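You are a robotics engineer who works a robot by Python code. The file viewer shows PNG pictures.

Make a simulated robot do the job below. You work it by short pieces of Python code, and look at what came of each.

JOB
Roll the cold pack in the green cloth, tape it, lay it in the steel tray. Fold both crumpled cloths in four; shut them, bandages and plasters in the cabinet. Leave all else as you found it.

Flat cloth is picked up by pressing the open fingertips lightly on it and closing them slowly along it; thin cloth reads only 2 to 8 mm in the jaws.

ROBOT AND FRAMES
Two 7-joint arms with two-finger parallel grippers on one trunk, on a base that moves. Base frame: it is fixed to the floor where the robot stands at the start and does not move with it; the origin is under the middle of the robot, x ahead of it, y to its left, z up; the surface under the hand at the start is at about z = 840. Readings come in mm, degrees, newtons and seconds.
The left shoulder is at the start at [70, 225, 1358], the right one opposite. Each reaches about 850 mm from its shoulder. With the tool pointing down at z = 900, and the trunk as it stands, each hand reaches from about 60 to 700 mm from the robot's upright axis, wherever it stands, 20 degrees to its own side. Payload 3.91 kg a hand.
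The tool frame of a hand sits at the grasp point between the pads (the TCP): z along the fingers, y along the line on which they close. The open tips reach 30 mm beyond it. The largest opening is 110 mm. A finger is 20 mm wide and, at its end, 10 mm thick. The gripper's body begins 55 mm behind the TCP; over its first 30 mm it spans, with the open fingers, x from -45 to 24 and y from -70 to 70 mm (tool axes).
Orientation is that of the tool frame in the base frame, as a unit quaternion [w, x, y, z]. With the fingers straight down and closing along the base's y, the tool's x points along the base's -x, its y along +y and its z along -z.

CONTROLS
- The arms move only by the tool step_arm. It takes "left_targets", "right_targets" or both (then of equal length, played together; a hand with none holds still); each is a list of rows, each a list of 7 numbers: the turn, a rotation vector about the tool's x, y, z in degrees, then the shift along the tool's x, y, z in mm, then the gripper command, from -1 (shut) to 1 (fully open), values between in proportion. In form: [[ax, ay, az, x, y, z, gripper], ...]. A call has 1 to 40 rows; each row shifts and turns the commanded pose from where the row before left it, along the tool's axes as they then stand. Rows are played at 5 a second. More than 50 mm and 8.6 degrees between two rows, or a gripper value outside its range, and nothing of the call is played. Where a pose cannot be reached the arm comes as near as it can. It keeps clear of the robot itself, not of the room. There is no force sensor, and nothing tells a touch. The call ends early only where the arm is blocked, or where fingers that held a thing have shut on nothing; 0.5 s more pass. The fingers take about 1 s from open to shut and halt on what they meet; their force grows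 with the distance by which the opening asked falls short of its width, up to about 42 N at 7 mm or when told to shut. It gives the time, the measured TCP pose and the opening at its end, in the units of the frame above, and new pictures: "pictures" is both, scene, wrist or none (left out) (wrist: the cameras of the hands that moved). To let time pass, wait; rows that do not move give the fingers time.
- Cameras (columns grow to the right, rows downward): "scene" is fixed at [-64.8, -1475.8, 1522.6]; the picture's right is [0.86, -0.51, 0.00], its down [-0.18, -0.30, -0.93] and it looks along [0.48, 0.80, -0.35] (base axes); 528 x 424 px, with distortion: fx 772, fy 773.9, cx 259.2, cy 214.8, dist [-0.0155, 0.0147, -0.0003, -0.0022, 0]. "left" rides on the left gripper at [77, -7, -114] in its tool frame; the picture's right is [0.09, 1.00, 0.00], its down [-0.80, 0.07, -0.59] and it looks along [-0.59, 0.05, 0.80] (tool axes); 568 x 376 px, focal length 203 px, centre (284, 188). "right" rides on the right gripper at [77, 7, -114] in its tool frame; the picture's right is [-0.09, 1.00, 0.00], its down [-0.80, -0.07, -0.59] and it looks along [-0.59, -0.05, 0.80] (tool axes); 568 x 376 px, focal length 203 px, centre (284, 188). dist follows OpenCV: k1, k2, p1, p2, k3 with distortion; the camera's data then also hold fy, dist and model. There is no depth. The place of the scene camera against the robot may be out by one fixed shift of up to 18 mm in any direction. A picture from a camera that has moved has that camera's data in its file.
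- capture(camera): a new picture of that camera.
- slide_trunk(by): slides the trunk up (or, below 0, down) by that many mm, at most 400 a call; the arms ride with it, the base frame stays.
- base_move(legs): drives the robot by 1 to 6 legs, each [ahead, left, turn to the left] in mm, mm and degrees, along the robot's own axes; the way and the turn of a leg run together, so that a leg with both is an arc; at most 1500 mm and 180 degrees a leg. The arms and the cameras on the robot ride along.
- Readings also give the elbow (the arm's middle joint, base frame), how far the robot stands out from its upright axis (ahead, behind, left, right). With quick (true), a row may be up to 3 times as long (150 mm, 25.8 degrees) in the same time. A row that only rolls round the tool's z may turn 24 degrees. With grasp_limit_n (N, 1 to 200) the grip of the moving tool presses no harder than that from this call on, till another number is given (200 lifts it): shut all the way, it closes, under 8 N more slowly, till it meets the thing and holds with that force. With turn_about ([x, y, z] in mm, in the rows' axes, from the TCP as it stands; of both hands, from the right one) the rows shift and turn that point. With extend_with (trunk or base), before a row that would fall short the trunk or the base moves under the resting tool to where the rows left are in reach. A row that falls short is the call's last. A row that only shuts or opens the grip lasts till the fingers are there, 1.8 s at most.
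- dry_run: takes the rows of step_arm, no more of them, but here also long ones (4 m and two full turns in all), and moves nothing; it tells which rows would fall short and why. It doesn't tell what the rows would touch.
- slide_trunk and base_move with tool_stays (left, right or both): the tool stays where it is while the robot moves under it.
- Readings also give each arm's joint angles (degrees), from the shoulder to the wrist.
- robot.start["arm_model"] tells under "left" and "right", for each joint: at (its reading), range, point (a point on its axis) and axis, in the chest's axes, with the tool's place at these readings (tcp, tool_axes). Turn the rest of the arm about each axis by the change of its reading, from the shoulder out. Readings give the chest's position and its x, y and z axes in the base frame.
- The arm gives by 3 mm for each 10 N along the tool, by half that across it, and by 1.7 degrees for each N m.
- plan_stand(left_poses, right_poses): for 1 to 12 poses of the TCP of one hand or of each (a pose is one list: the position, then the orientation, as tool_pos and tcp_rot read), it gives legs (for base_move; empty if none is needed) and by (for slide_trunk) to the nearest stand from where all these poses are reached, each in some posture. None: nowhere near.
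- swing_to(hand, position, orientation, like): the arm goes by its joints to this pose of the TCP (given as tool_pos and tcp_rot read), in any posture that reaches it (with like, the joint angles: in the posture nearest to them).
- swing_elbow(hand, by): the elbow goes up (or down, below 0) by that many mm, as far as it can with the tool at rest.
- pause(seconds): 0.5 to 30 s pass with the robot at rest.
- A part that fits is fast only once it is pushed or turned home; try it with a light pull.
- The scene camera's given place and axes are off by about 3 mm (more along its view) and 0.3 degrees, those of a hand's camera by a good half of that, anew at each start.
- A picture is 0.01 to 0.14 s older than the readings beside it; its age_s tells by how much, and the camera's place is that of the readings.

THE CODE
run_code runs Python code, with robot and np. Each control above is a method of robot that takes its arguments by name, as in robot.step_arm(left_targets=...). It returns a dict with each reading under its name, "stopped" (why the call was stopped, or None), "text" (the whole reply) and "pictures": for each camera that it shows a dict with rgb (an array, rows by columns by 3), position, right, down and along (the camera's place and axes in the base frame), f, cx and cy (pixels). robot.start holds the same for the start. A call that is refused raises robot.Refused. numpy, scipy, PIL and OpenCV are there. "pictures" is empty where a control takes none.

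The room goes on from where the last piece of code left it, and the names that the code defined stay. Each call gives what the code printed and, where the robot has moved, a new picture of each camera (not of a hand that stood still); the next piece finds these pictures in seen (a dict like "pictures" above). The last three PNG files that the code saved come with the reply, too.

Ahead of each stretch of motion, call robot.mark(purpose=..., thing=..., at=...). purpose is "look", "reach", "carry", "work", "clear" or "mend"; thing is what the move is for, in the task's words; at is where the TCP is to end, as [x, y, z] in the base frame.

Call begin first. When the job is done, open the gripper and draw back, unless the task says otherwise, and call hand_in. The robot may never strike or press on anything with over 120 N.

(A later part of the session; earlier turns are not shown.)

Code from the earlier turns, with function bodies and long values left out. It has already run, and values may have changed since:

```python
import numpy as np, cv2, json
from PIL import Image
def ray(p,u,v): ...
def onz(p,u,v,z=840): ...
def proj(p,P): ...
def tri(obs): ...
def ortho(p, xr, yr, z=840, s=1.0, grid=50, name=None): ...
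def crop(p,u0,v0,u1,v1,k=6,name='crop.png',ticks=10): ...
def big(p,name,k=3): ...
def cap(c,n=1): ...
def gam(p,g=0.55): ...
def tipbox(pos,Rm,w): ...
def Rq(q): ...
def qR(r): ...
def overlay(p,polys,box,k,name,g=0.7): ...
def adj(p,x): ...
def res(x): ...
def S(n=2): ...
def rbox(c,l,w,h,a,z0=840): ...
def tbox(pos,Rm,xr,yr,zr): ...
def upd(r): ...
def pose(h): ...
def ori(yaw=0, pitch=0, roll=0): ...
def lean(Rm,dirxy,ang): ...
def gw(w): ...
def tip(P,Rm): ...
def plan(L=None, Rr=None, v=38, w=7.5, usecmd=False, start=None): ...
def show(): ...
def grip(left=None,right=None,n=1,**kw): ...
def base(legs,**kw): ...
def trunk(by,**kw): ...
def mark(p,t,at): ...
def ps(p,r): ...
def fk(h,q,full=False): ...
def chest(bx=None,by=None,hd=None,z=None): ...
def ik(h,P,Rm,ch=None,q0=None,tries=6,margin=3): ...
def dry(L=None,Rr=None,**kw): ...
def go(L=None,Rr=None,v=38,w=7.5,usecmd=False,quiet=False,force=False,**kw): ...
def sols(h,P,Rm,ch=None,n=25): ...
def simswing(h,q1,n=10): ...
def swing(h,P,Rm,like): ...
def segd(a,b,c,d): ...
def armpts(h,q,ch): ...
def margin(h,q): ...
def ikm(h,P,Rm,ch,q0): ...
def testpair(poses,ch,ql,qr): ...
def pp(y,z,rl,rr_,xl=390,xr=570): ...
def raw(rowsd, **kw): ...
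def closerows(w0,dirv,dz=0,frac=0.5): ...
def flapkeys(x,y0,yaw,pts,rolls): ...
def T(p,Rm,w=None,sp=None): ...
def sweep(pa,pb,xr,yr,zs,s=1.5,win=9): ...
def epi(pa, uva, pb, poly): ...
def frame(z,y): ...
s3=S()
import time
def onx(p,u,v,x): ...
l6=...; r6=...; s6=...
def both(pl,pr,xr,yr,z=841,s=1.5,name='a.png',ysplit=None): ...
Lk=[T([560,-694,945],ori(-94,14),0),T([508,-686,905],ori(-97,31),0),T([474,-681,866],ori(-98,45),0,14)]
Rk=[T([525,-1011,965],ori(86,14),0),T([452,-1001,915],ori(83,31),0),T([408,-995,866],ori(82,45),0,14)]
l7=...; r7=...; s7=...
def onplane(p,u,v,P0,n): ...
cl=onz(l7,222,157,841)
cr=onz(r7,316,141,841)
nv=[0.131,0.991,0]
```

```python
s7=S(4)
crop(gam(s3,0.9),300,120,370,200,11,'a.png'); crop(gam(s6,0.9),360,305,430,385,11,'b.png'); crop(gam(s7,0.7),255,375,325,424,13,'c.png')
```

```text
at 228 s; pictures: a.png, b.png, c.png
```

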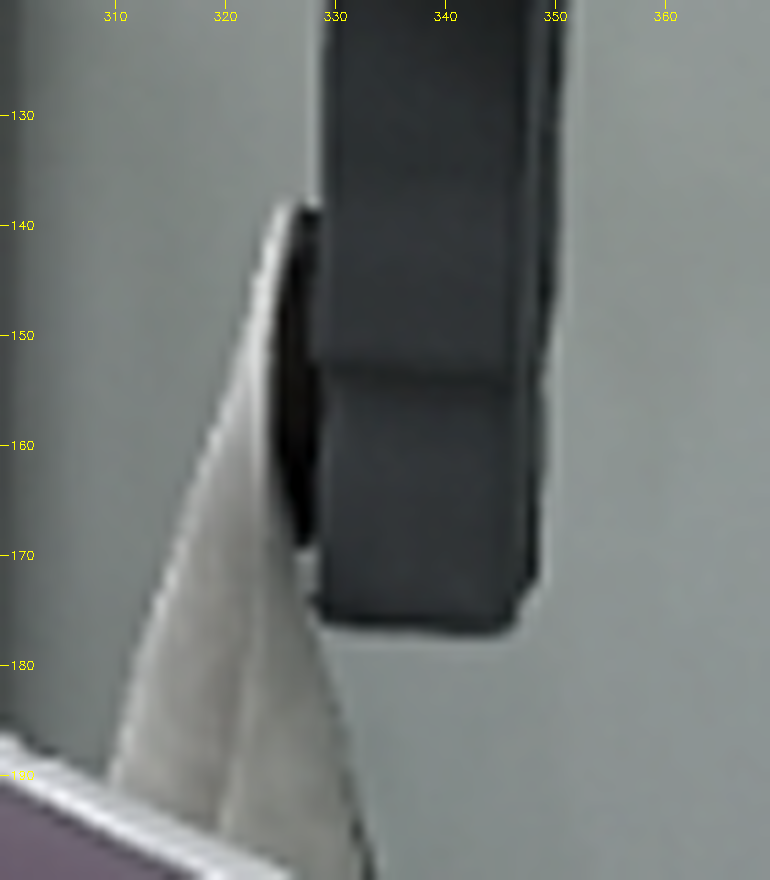

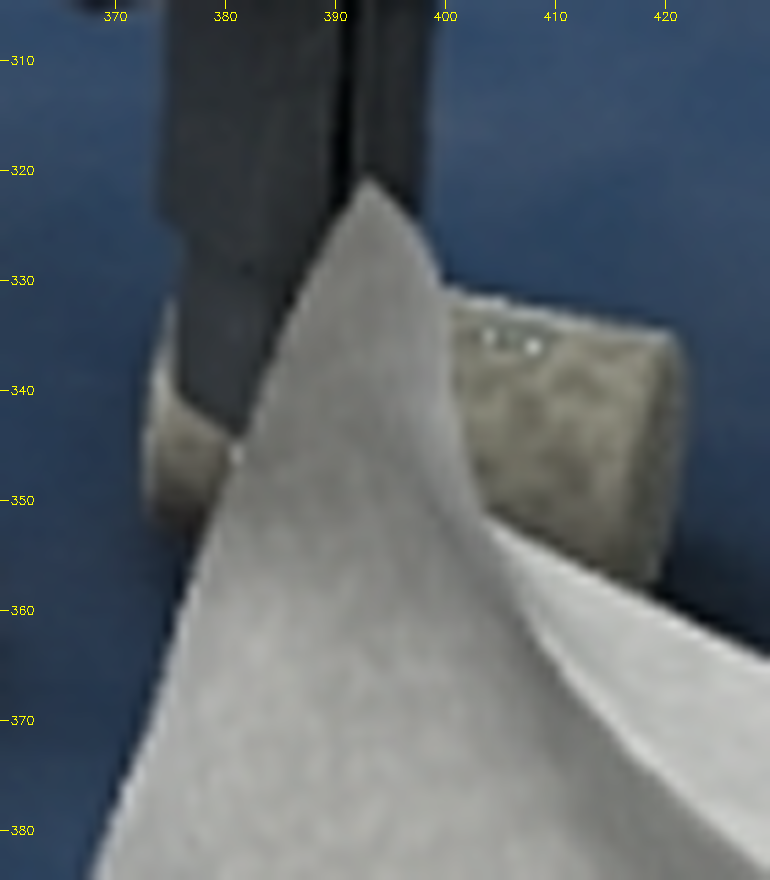

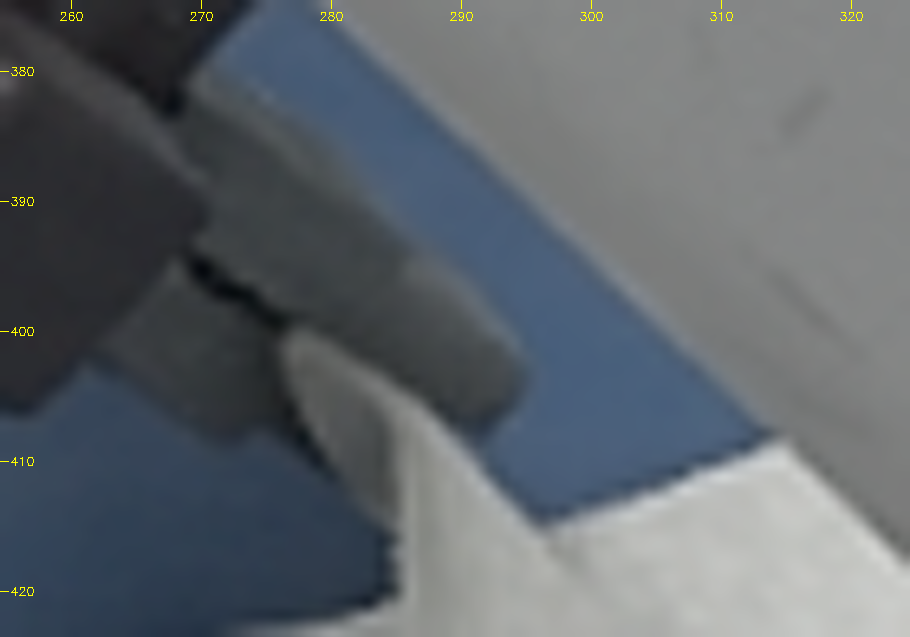

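```python
Lk=[T([492,-683,892],ori(-98,45),0),T([498,-683,858],ori(-98,50),0,12)]
Rk=[T([410,-997,866],ori(82,45),0),T([411,-998,858],ori(82,47),0,12)]
mark('work','white cloth',Lk[-1][0])
go(L=Lk,Rr=Rk,v=14)
time.sleep(0.5)
s7=S(); r7=cap('right',2); l7=cap('left',2); show()
crop(gam(l7,1.2),190,100,360,220,6,'b.png'); crop(gam(s7,0.7),255,365,345,424,10,'c.png'); both(l7,r7,(330,750),(-1100,-600),s=2)
```

```text
left 7 rows; at [ 475.7 -683.7  877.6] err [ 0.7 -0.7  0.3] ang 0.1 w 1.4
right 7 rows; at [ 389.6 -997.6  878.9] err [0.5 0.4 0.4] ang 0.3 w 1.8
left [ 475.7 -683.7  877.6] z [0.77, -0.0, -0.64] y [0.64, -0.14, 0.76] w 1.4 q [78.0, 10.0, -142.0, 105.0, -37.0, -74.0, 80.0] el [426.0, -499.0, 1280.0]
right [ 389.6 -997.6  878.9] z [0.74, 0.0, -0.68] y [-0.67, 0.14, -0.73] w 1.8 q [36.0, 61.0, -124.0, 117.0, 63.0, -44.0, -25.0] el [224.0, -1242.0, 1223.0]
base [66.3, -760.8, 0.3] chest [72.7, -764.8, 1357.9] t 230.2
at 230 s; pictures: scene, right, left, b.png, c.png, a.png
```

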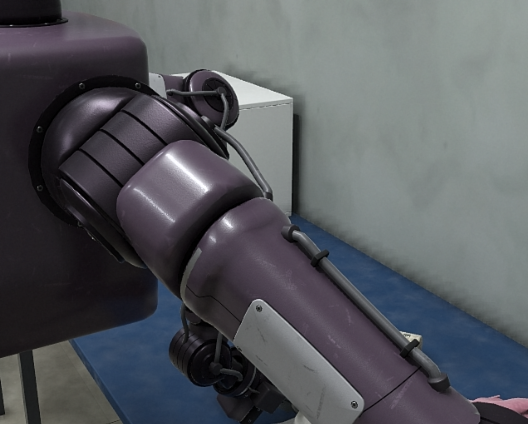

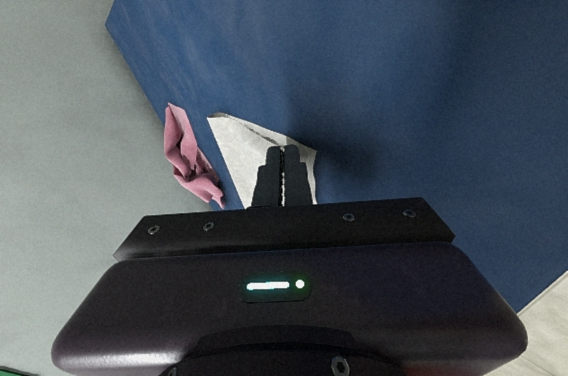

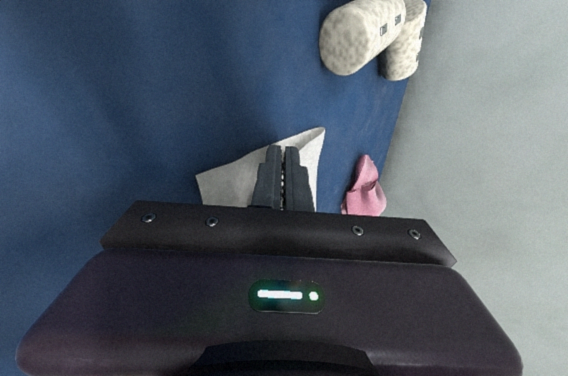

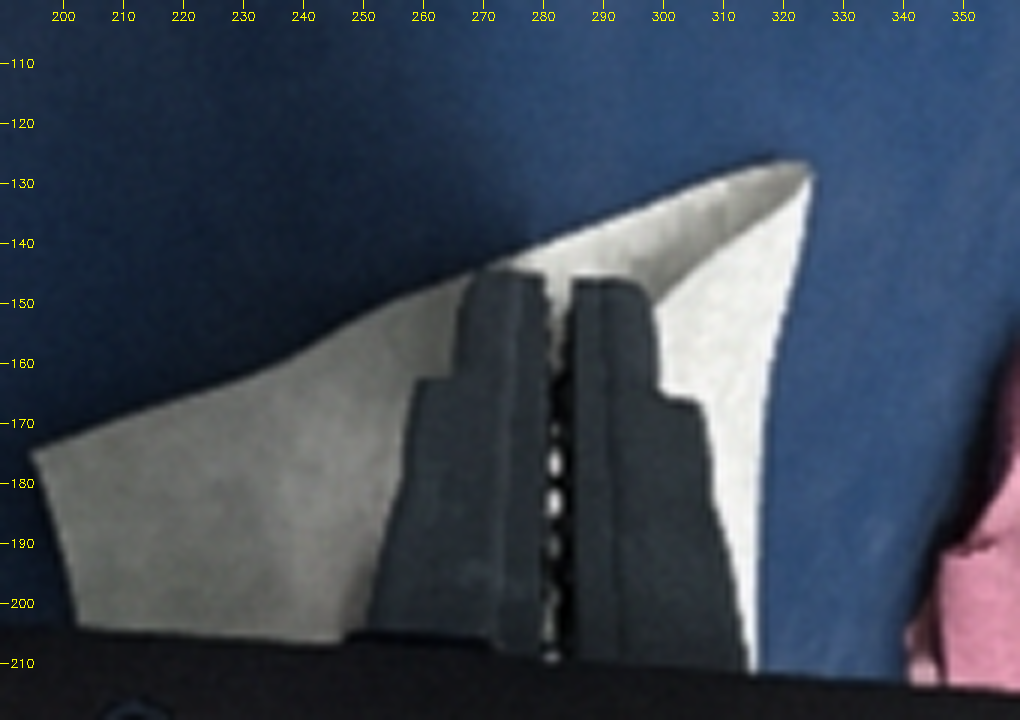

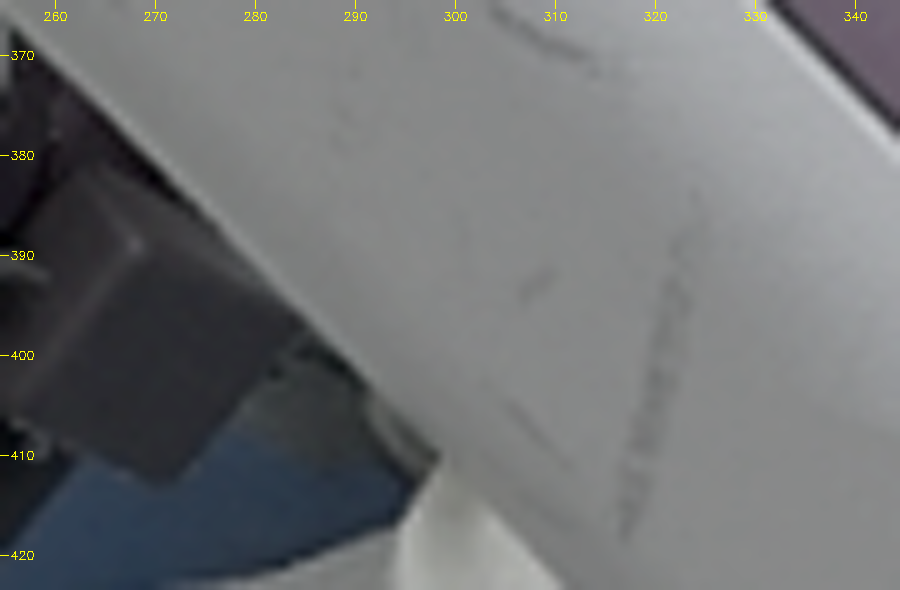

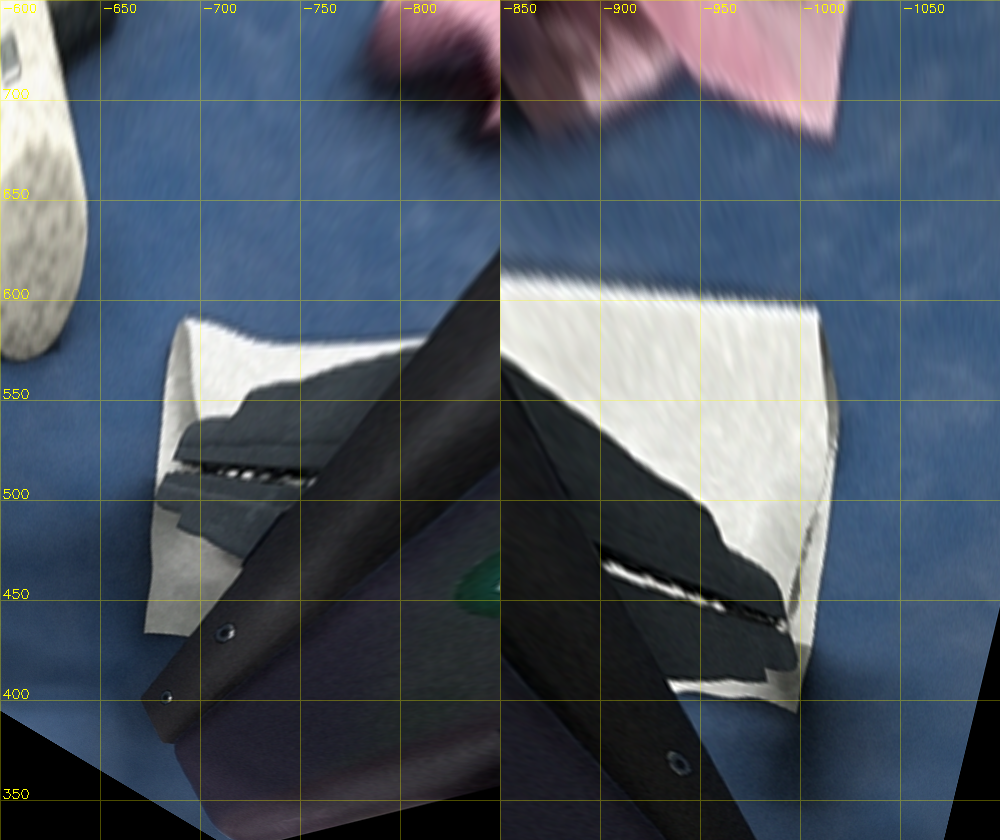

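```python
PL,QL=pose('left'); PR,QR=pose('right')
Lk=[T([498,-683,859],ori(-98,50),14),T([498,-683,860],ori(-98,50),18),T([480,-655,872],ori(-98,50),20,20),T([490,-660,930],ori(-108,32),30),T([570,-740,1010],ori(-150,0),44)]
Rk=[T([411,-998,859],ori(82,47),14),T([411,-998,860],ori(82,47),18),T([386,-1012,874],ori(82,47),20,20),T([380,-1005,930],ori(72,30),30),T([400,-940,1010],ori(35,0),44)]
if dry(L=Lk,Rr=Rk,v=30):
    mark('clear','white cloth',Rk[-1][0])
    go(L=Lk,Rr=Rk,v=30)
    s8=S(); r8=cap('right',2); l8=cap('left',2); show()
    ortho(l8,(330,680),(-1080,-620),845,2.2,50,'a.png'); ortho(r8,(330,680),(-1080,-620),845,2.2,50,'b.png')
```

```text
16 rows: every row is in reach
left 16 rows; at [ 569.4 -740.  1039.7] err [-0.6  0.  -0.3] ang 0.5 w 42.3
right 16 rows; at [ 399.8 -939.8 1039.9] err [-0.2  0.2 -0.1] ang 0.3 w 43.8
left [ 569.4 -740.  1039.7] z [-0.0, 0.01, -1.0] y [0.49, -0.87, -0.01] w 42.3 q [102.0, 9.0, -117.0, 84.0, -66.0, 14.0, 15.0] el [432.0, -506.0, 1412.0]
right [ 399.8 -939.8 1039.9] z [-0.0, -0.0, -1.0] y [-0.57, 0.82, -0.0] w 43.8 q [87.0, 53.0, -99.0, 132.0, -83.0, -9.0, 134.0] el [336.0, -1215.0, 1345.0]
base [66.3, -760.8, 0.3] chest [74.3, -764.4, 1357.4] t 234.2
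at 234 s; pictures: scene, right, left, a.png, b.png
```

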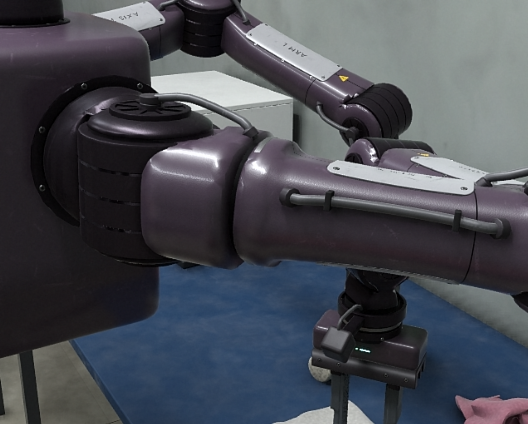

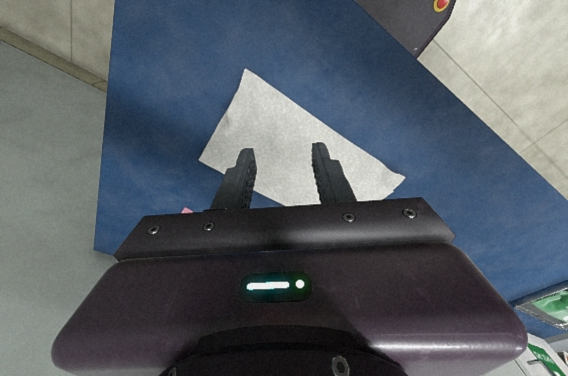

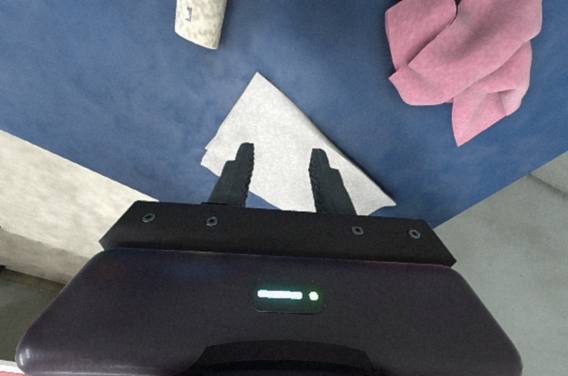

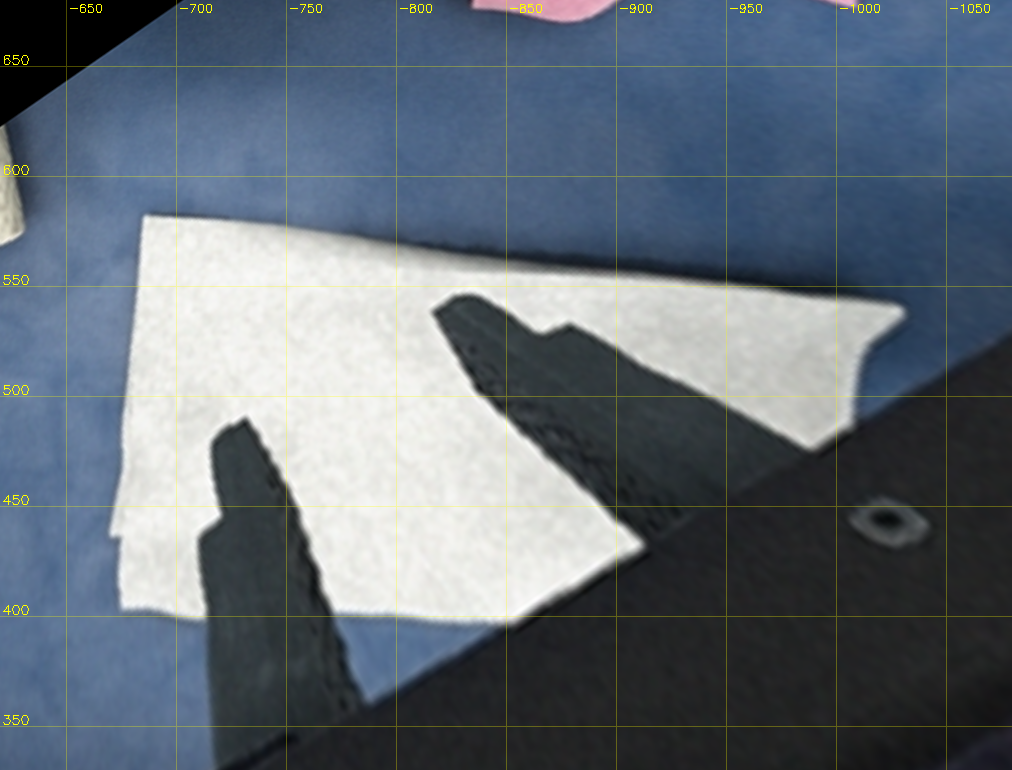

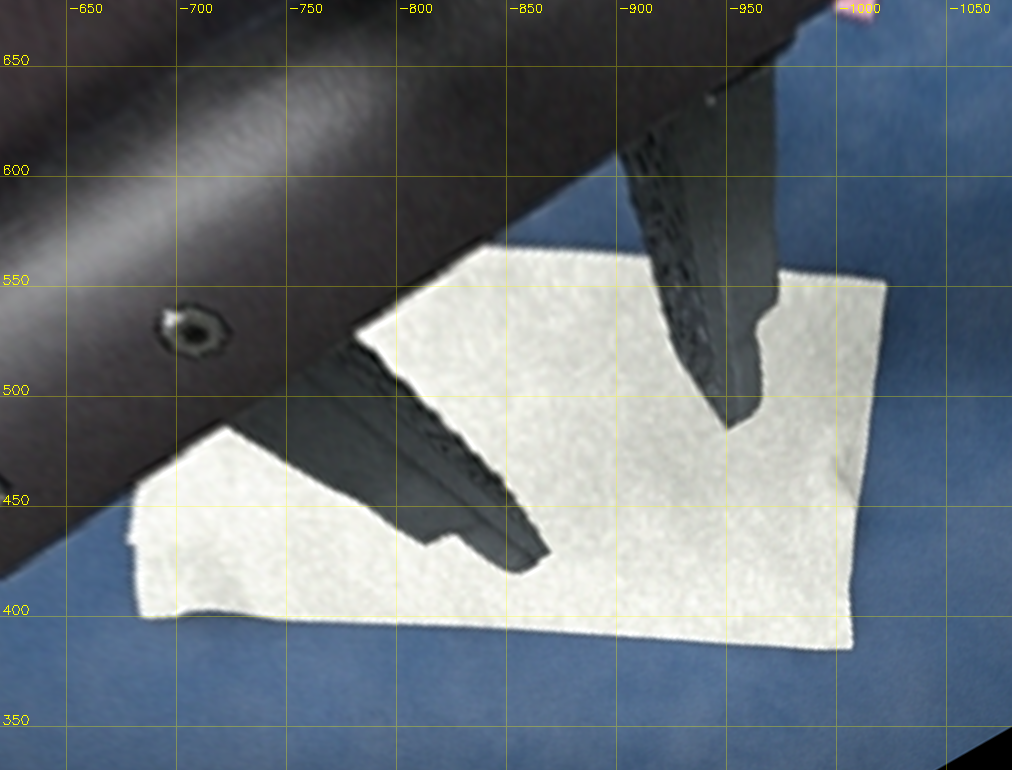

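```python
crop(gam(l8,1.3),185,120,265,200,11,'a.png'); crop(gam(r8,1.3),340,140,420,210,11,'b.png'); crop(gam(r8,1.5),185,55,305,175,8,'c.png')
```

```text
at 234 s; pictures: a.png, b.png, c.png
```

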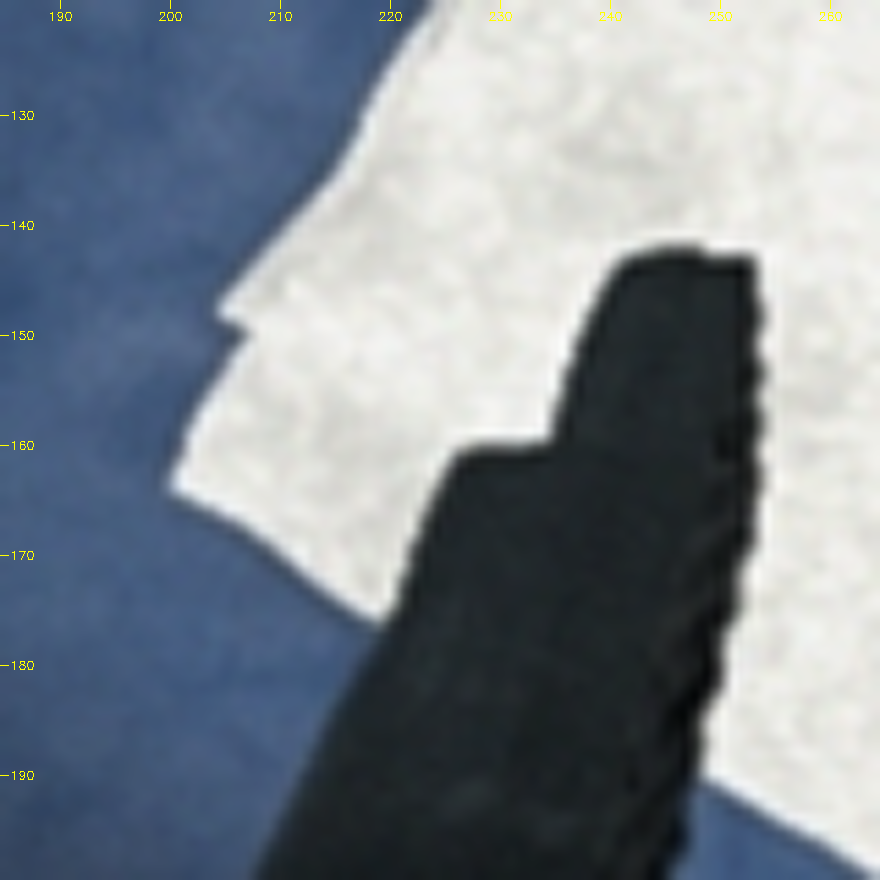

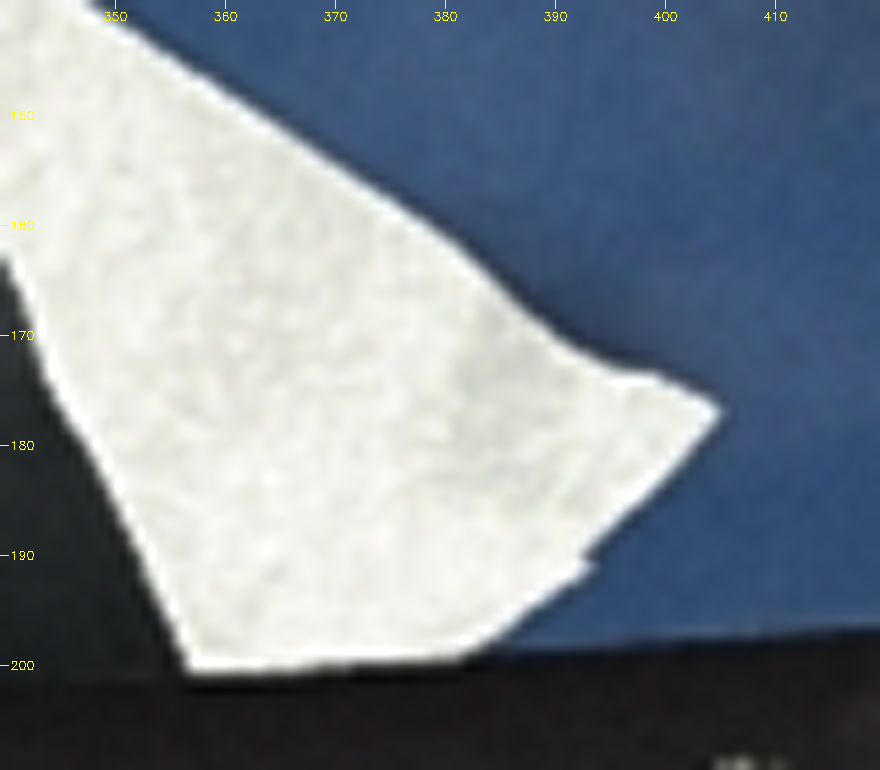

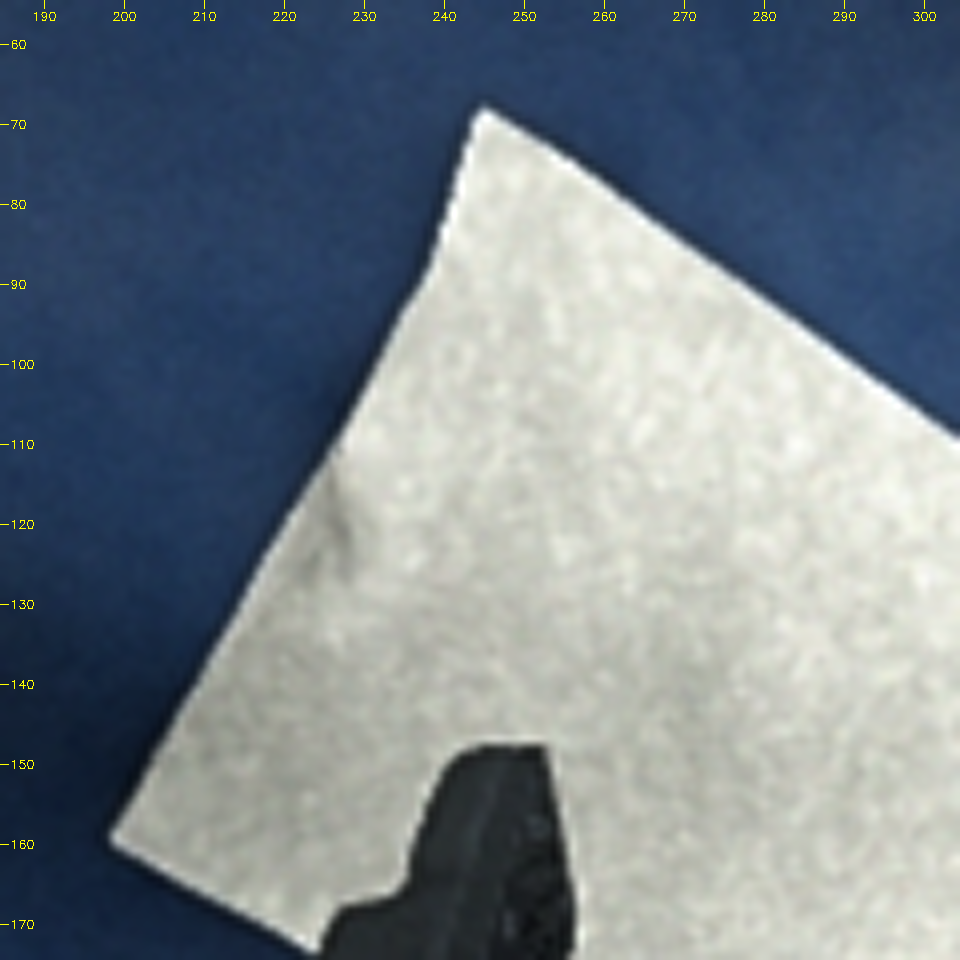

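```python
print('topL',tri([(l8,199.5,164),(r8,405.5,177)]))
print('botL',tri([(l8,204,148),(r8,393.5,191)]))
print('foldR',tri([(l8,396,205),(r8,198,160)]))
for uv in [(244.5,67.5),(270,84),(300,107),(340,137),(380,161),(392,172)]: print(uv,onz(r8,*uv,842))
print(onz(l8,199.5,164,842),onz(l8,219,176,842),onz(l8,258,71,845))
```

```text
topL (array([ 399.8, -675.3,  838.6]), [array([ 1.1, -0.3]), array([1.1, 0.1])])
botL (array([ 434. , -670.2,  839.2]), [array([ 1. , -0.3]), array([1. , 0.1])])
foldR (array([  543. , -1020.2,   857.3]), [array([0.4, 0.1]), array([ 0.5, -0.2])])
(244.5, 67.5) [  385.6 -1007.9   842. ]
(270, 84) [ 386.4 -969.1  842. ]
(300, 107) [ 391.6 -916.3  842. ]
(340, 137) [ 399.  -834.9  842. ]
(380, 161) [ 398.9 -746.1  842. ]
(392, 172) [ 404.6 -710.5  842. ]
[ 400.5 -674.3  842. ] [ 396.9 -712.9  842. ] [ 583.4 -686.5  845. ]
at 234 s; pictures: none, as the robot has not moved
```

```python
oL=ori(-181); oR=ori(-2)
Lk=[T([410,-707,890],oL,36),T([404,-705,846],oL,36,20),T([404,-705,840.3],oL,36,6)]
Rk=[T([388,-979,890],oR,36),T([386.5,-981,846],oR,36,20),T([386.5,-981,840.3],oR,36,6)]
if dry(L=Lk,Rr=Rk):
    mark('mend','white cloth',Rk[-1][0])
    go(L=Lk,Rr=Rk)
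    r9=cap('right',2); l9=cap('left',2); show()
    crop(gam(l9,1.1),180,60,400,220,5,'a.png'); crop(gam(r9,1.1),180,60,400,220,5,'b.png')
```

```text
10 rows: every row is in reach
left 10 rows; at [ 404.3 -706.7  871.3] err [ 0.3 -1.7  1. ] ang 0.6 w 35.3
right 10 rows; at [ 387.4 -980.6  871.6] err [0.9 0.4 1.3] ang 0.3 w 32.9
left [ 404.3 -706.7  871.3] z [0.0, -0.0, -1.0] y [-0.01, -1.0, 0.0] w 35.3 q [82.0, 15.0, -127.0, 103.0, -52.0, -16.0, -6.0] el [428.0, -475.0, 1306.0]
right [ 387.4 -980.6  871.6] z [0.0, 0.0, -1.0] y [0.03, 1.0, 0.0] w 32.9 q [72.0, 54.0, -117.0, 114.0, -54.0, -26.0, 146.0] el [319.0, -1219.0, 1289.0]
base [66.3, -760.8, 0.3] chest [72.4, -764.2, 1357.8] t 237.0
at 237 s; pictures: scene, right, left, a.png, b.png
```

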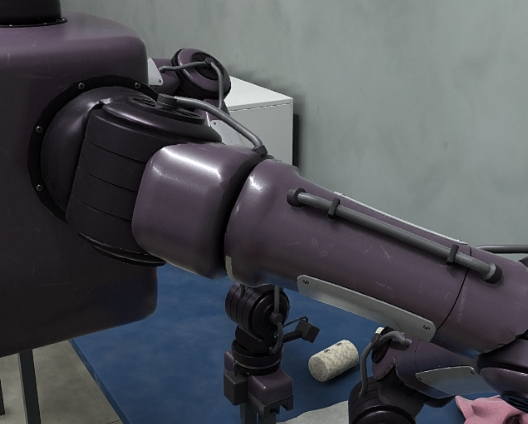

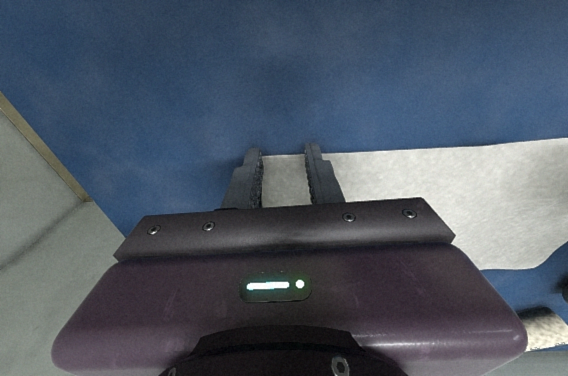

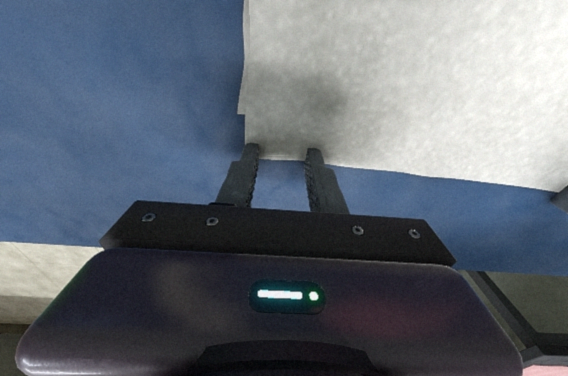

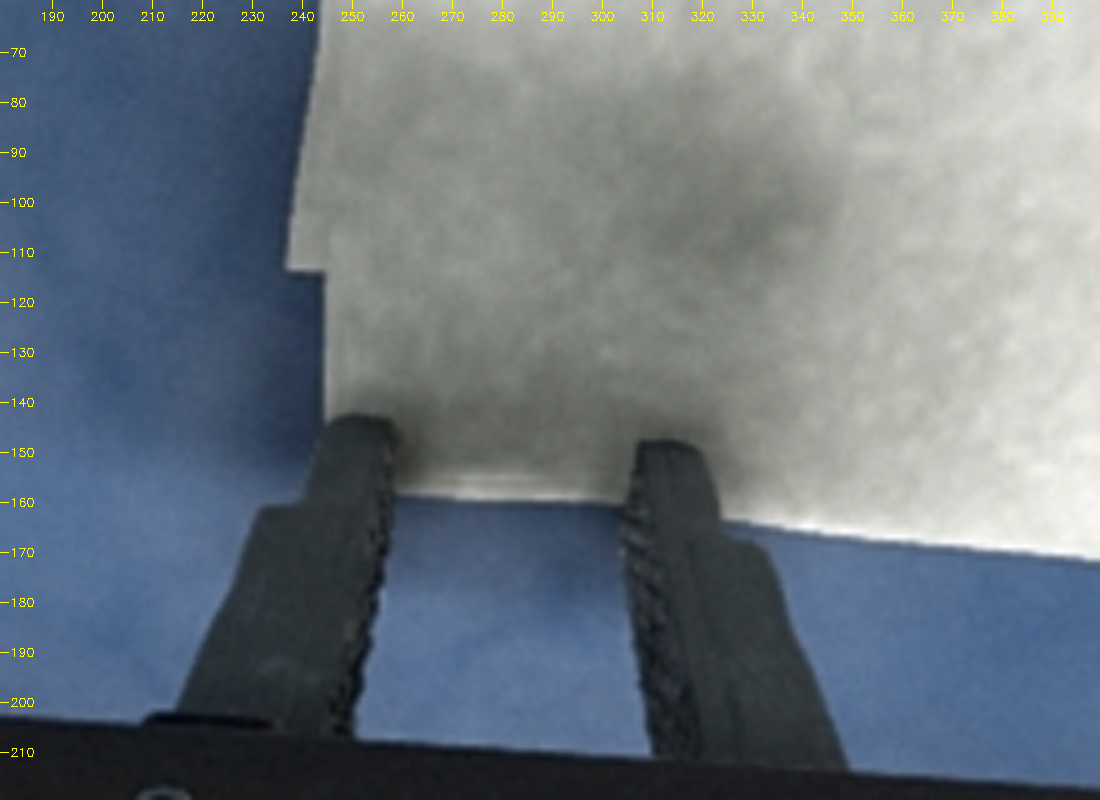

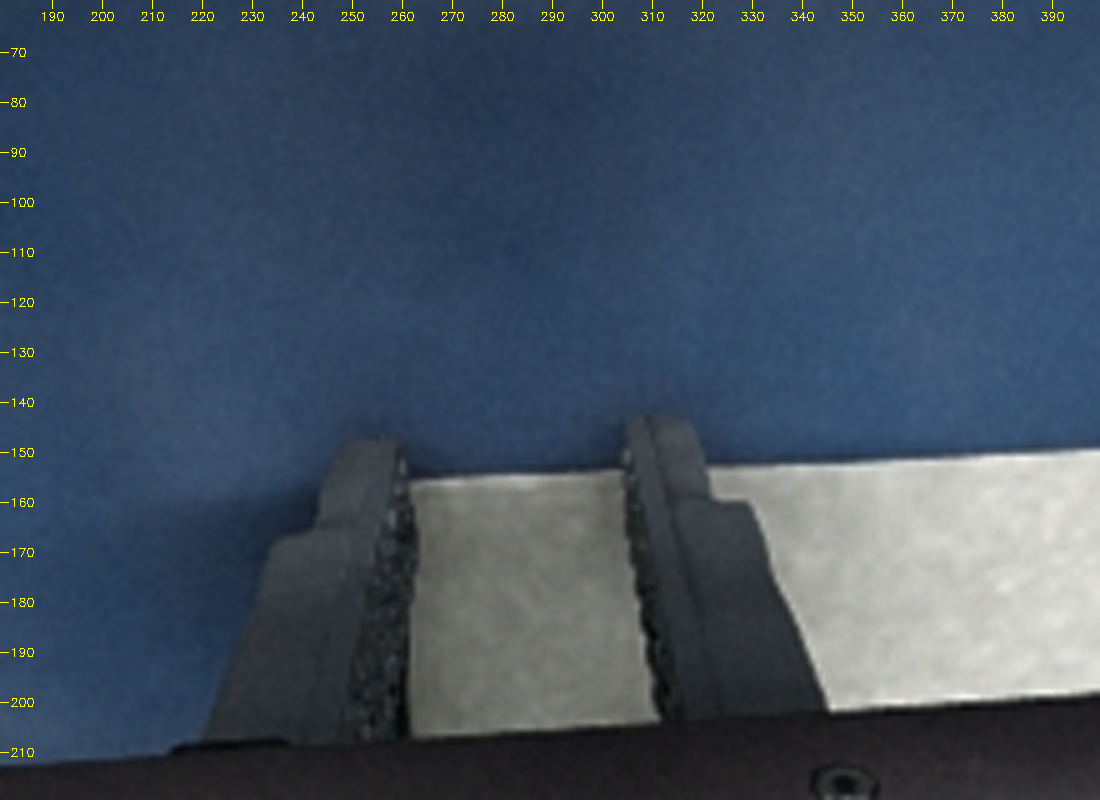

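```python
print(onz(l9,237,113,841),onz(l9,280,159,842),onz(r9,280,154,842))
raw({'left':closerows(35,[0,-1,0],-0.5),'right':closerows(35,[0,1,0],-0.5)})
r9=cap('right',2); l9=cap('left',2)
crop(gam(l9,1.1),180,60,400,220,5,'a.png'); crop(gam(r9,1.1),180,60,400,220,5,'b.png')
```

```text
[ 436.5 -671.2  841. ] [ 403.4 -703.5  842. ] [ 383.6 -982.7  842. ]
None [('left', array([ 404.5, -721.7,  871.4]), 0.0), ('right', array([ 386.9, -965.4,  871.7]), 3.8)]
at 239 s; pictures: scene, right, left, a.png, b.png
```

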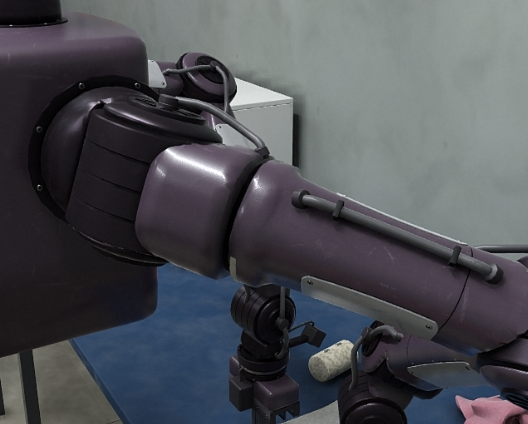

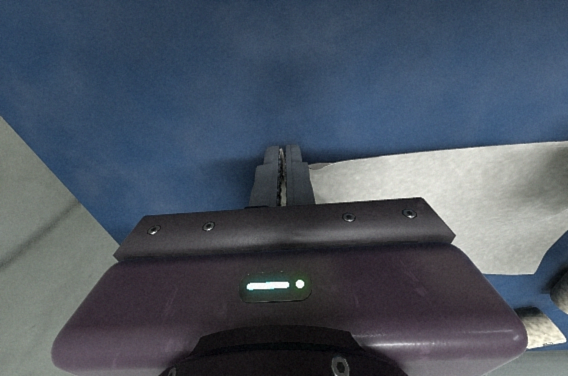

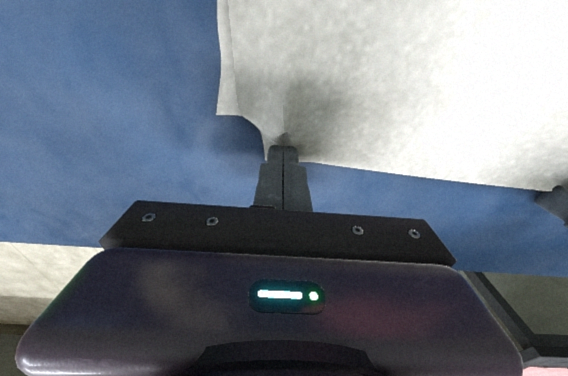

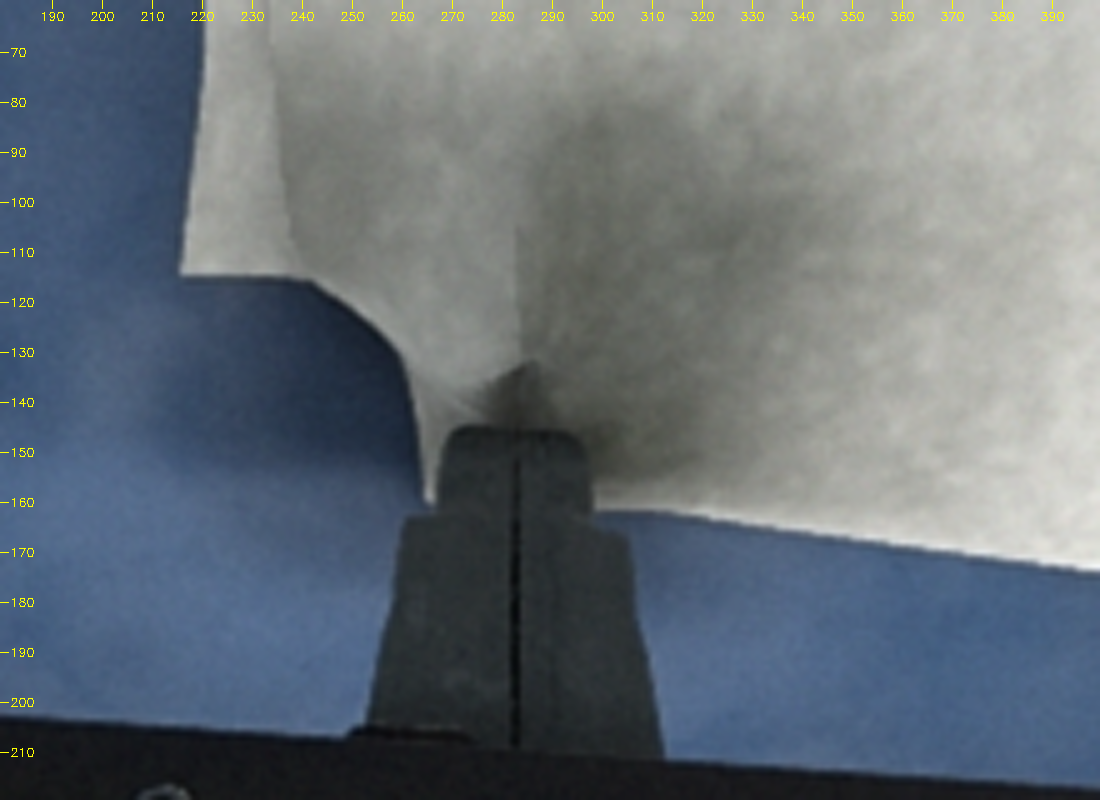

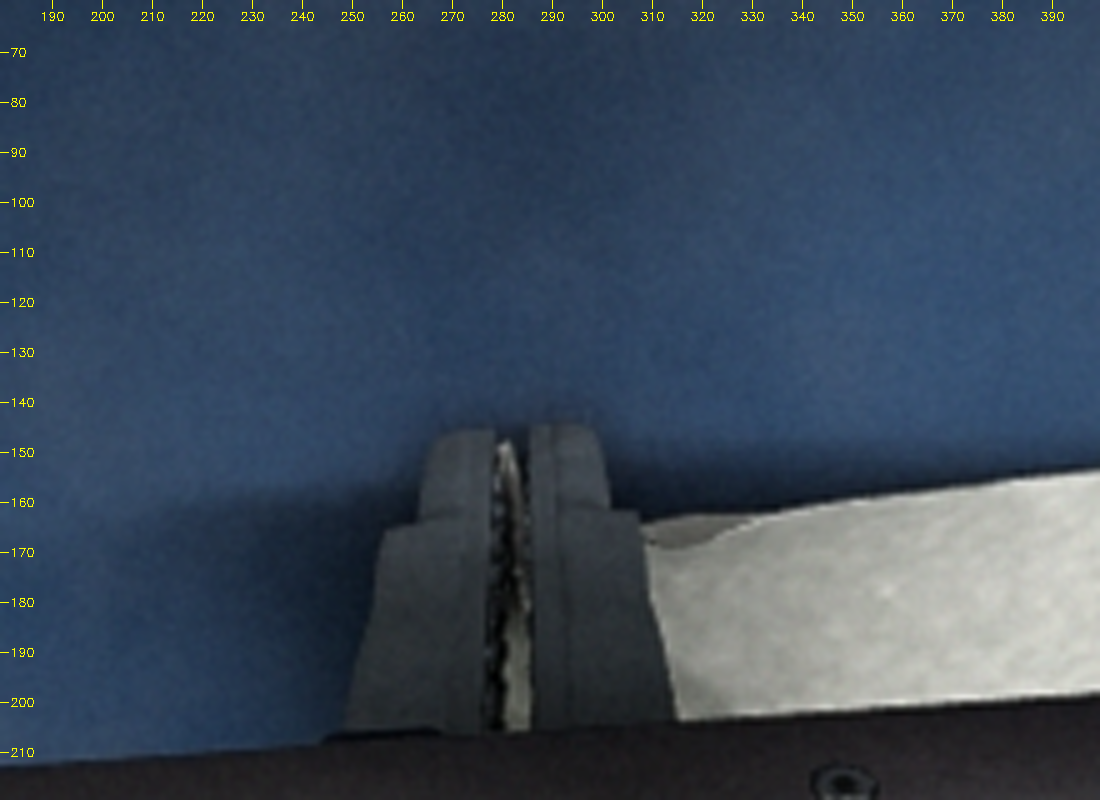

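```python
mark('mend','white cloth',tip([415,-712,852],oL))
go(L=[T([406,-720,852],oL,14,10),T([415,-712,853],oL,42,10)])
l9=cap('left',2)
ortho(l9,(370,480),(-780,-650),842,7,10,'a.png')
```

```text
left 4 rows; at [ 414.5 -711.3  881. ] err [-0.5  0.7 -2. ] ang 0.3 w 42.0
at 240 s; pictures: scene, left, a.png
```

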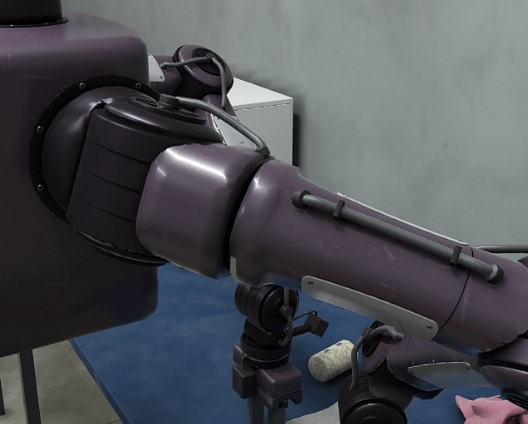

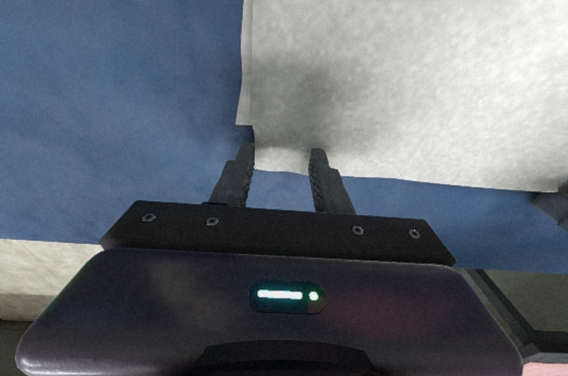

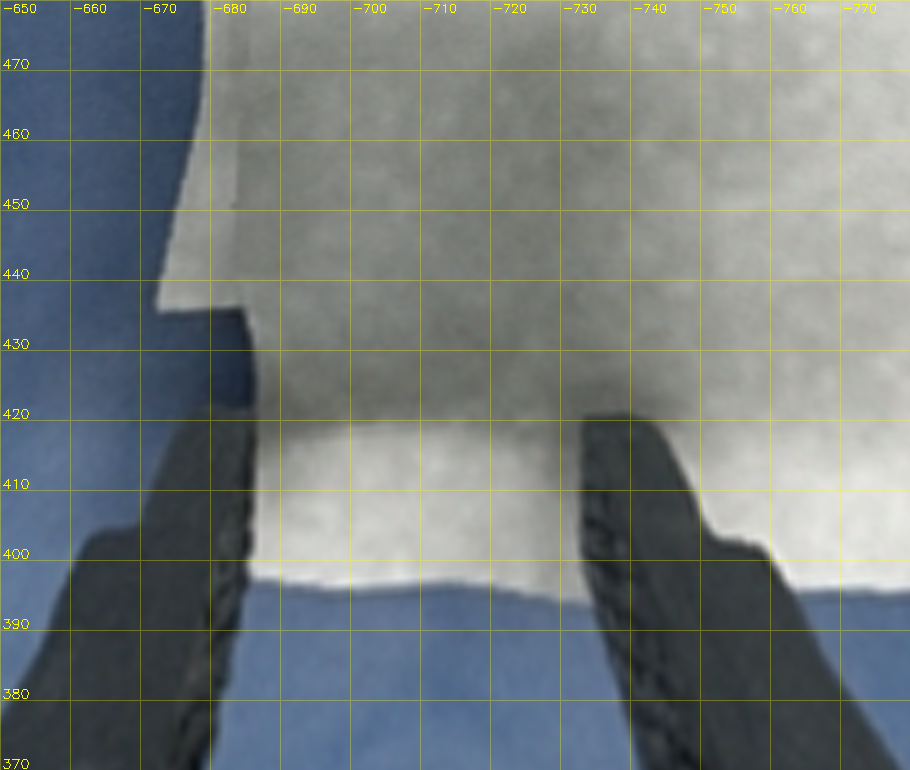

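```python
go(L=[T([413,-720,846],oL,42,10),T([413,-720,840],oL,42,6)])
raw({'left':closerows(42,[0,-1,0],-0.5)})
l9=cap('left',2)
crop(gam(l9,1.1),180,60,400,220,5,'a.png')
```

```text
left 4 rows; at [ 413.4 -720.9  871.5] err [ 0.4 -0.9  1.5] ang 0.3 w 42.0
None [('left', array([ 413.4, -739. ,  871.4]), 2.1)]
at 243 s; pictures: scene, left, a.png
```

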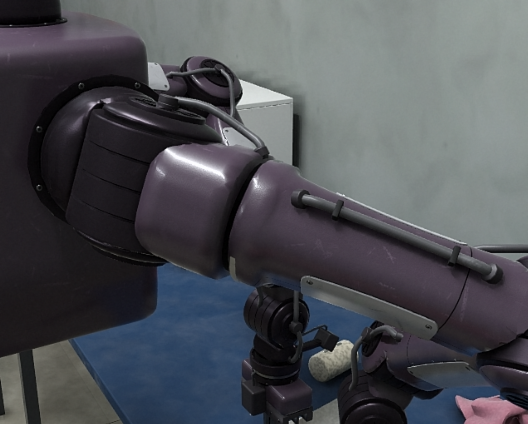

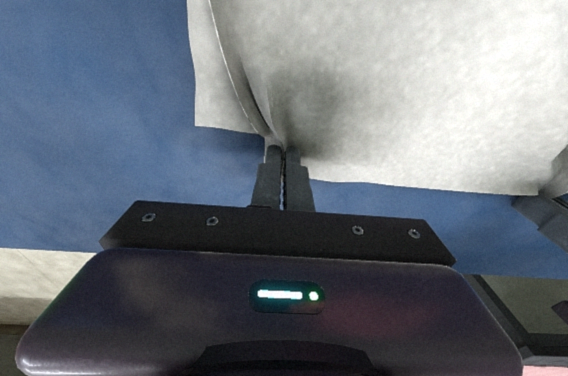

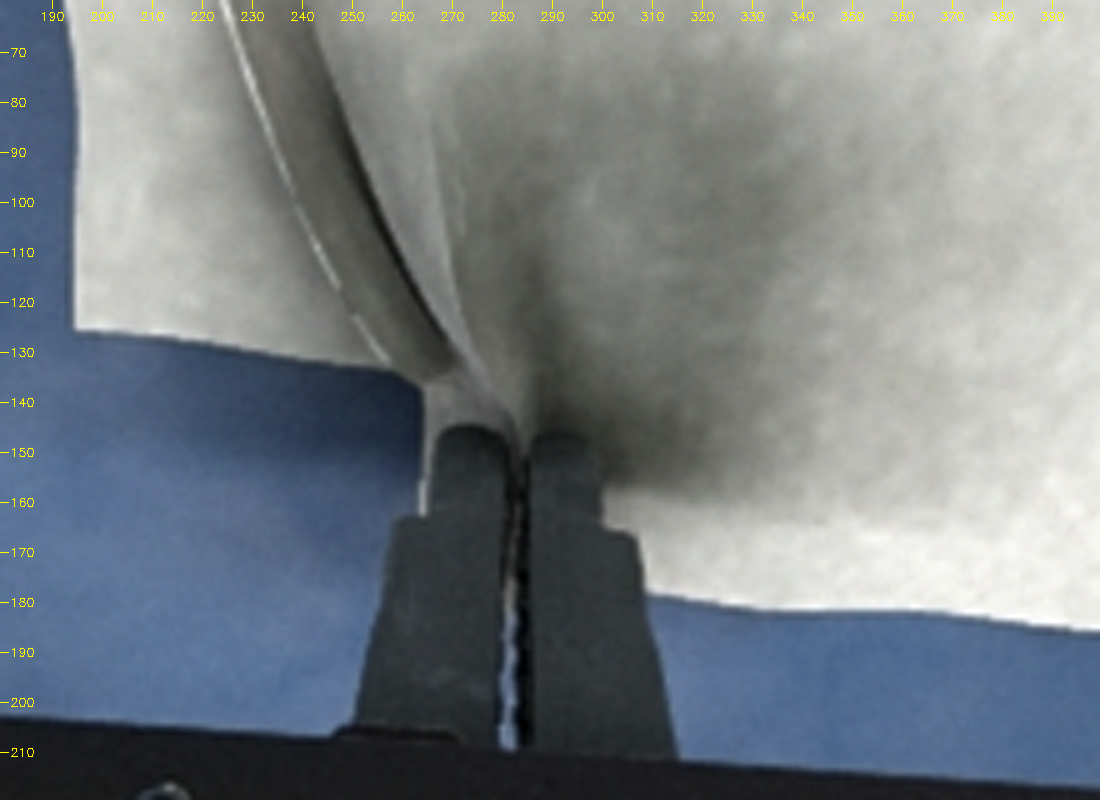

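```python
print(onz(r9,320,163,841),onz(l9,195,126,841),onz(l9,258,133,841))
oL2=ori(-187); oR2=ori(-7)
Lk=[T([436,-741,895],ori(-183),0),T([510,-748,955],oL2,0),T([588,-755,968],oL2,0),T([525,-745,950],oL2,0),T([468,-737,897],oL2,0),T([447,-734,858],oL2,0,14)]
Rk=[T([406,-965,895],ori(-4),0),T([472,-970,955],oR2,0),T([546,-976,968],oR2,0),T([481,-968,950],oR2,0),T([423,-960,897],oR2,0),T([402,-957,858],oR2,0,14)]
if dry(L=Lk,Rr=Rk,v=26):
    mark('mend','white cloth',Rk[-1][0])
    go(L=Lk,Rr=Rk,v=26)
    r9=cap('right',2); l9=cap('left',2); show()
    ortho(l9,(350,620),(-1050,-640),842,2.4,50,'a.png'); ortho(r9,(350,620),(-1050,-640),842,2.4,50,'b.png')
```

```text
[ 395.9 -936.3  841. ] [ 434.7 -673.   841. ] [ 432.6 -718.4  841. ]
19 rows: every row is in reach
left 19 rows; at [ 447.2 -735.   886.2] err [ 0.2 -1.  -1.8] ang 0.3 w 2.1
right 19 rows; at [ 401.8 -957.7  885.8] err [-0.2 -0.7 -2.2] ang 0.5 w 1.8
left [ 447.2 -735.   886.2] z [-0.0, -0.0, -1.0] y [-0.12, -0.99, 0.0] w 2.1 q [84.0, 10.0, -124.0, 95.0, -55.0, -9.0, -14.0] el [433.0, -499.0, 1316.0]
right [ 401.8 -957.7  885.8] z [-0.01, 0.0, -1.0] y [0.12, 0.99, 0.0] w 1.8 q [72.0, 50.0, -113.0, 113.0, -59.0, -24.0, 156.0] el [335.0, -1204.0, 1287.0]
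base [66.3, -760.8, 0.3] chest [74.1, -764.5, 1358.4] t 247.4
at 248 s; pictures: scene, right, left, a.png, b.png
```

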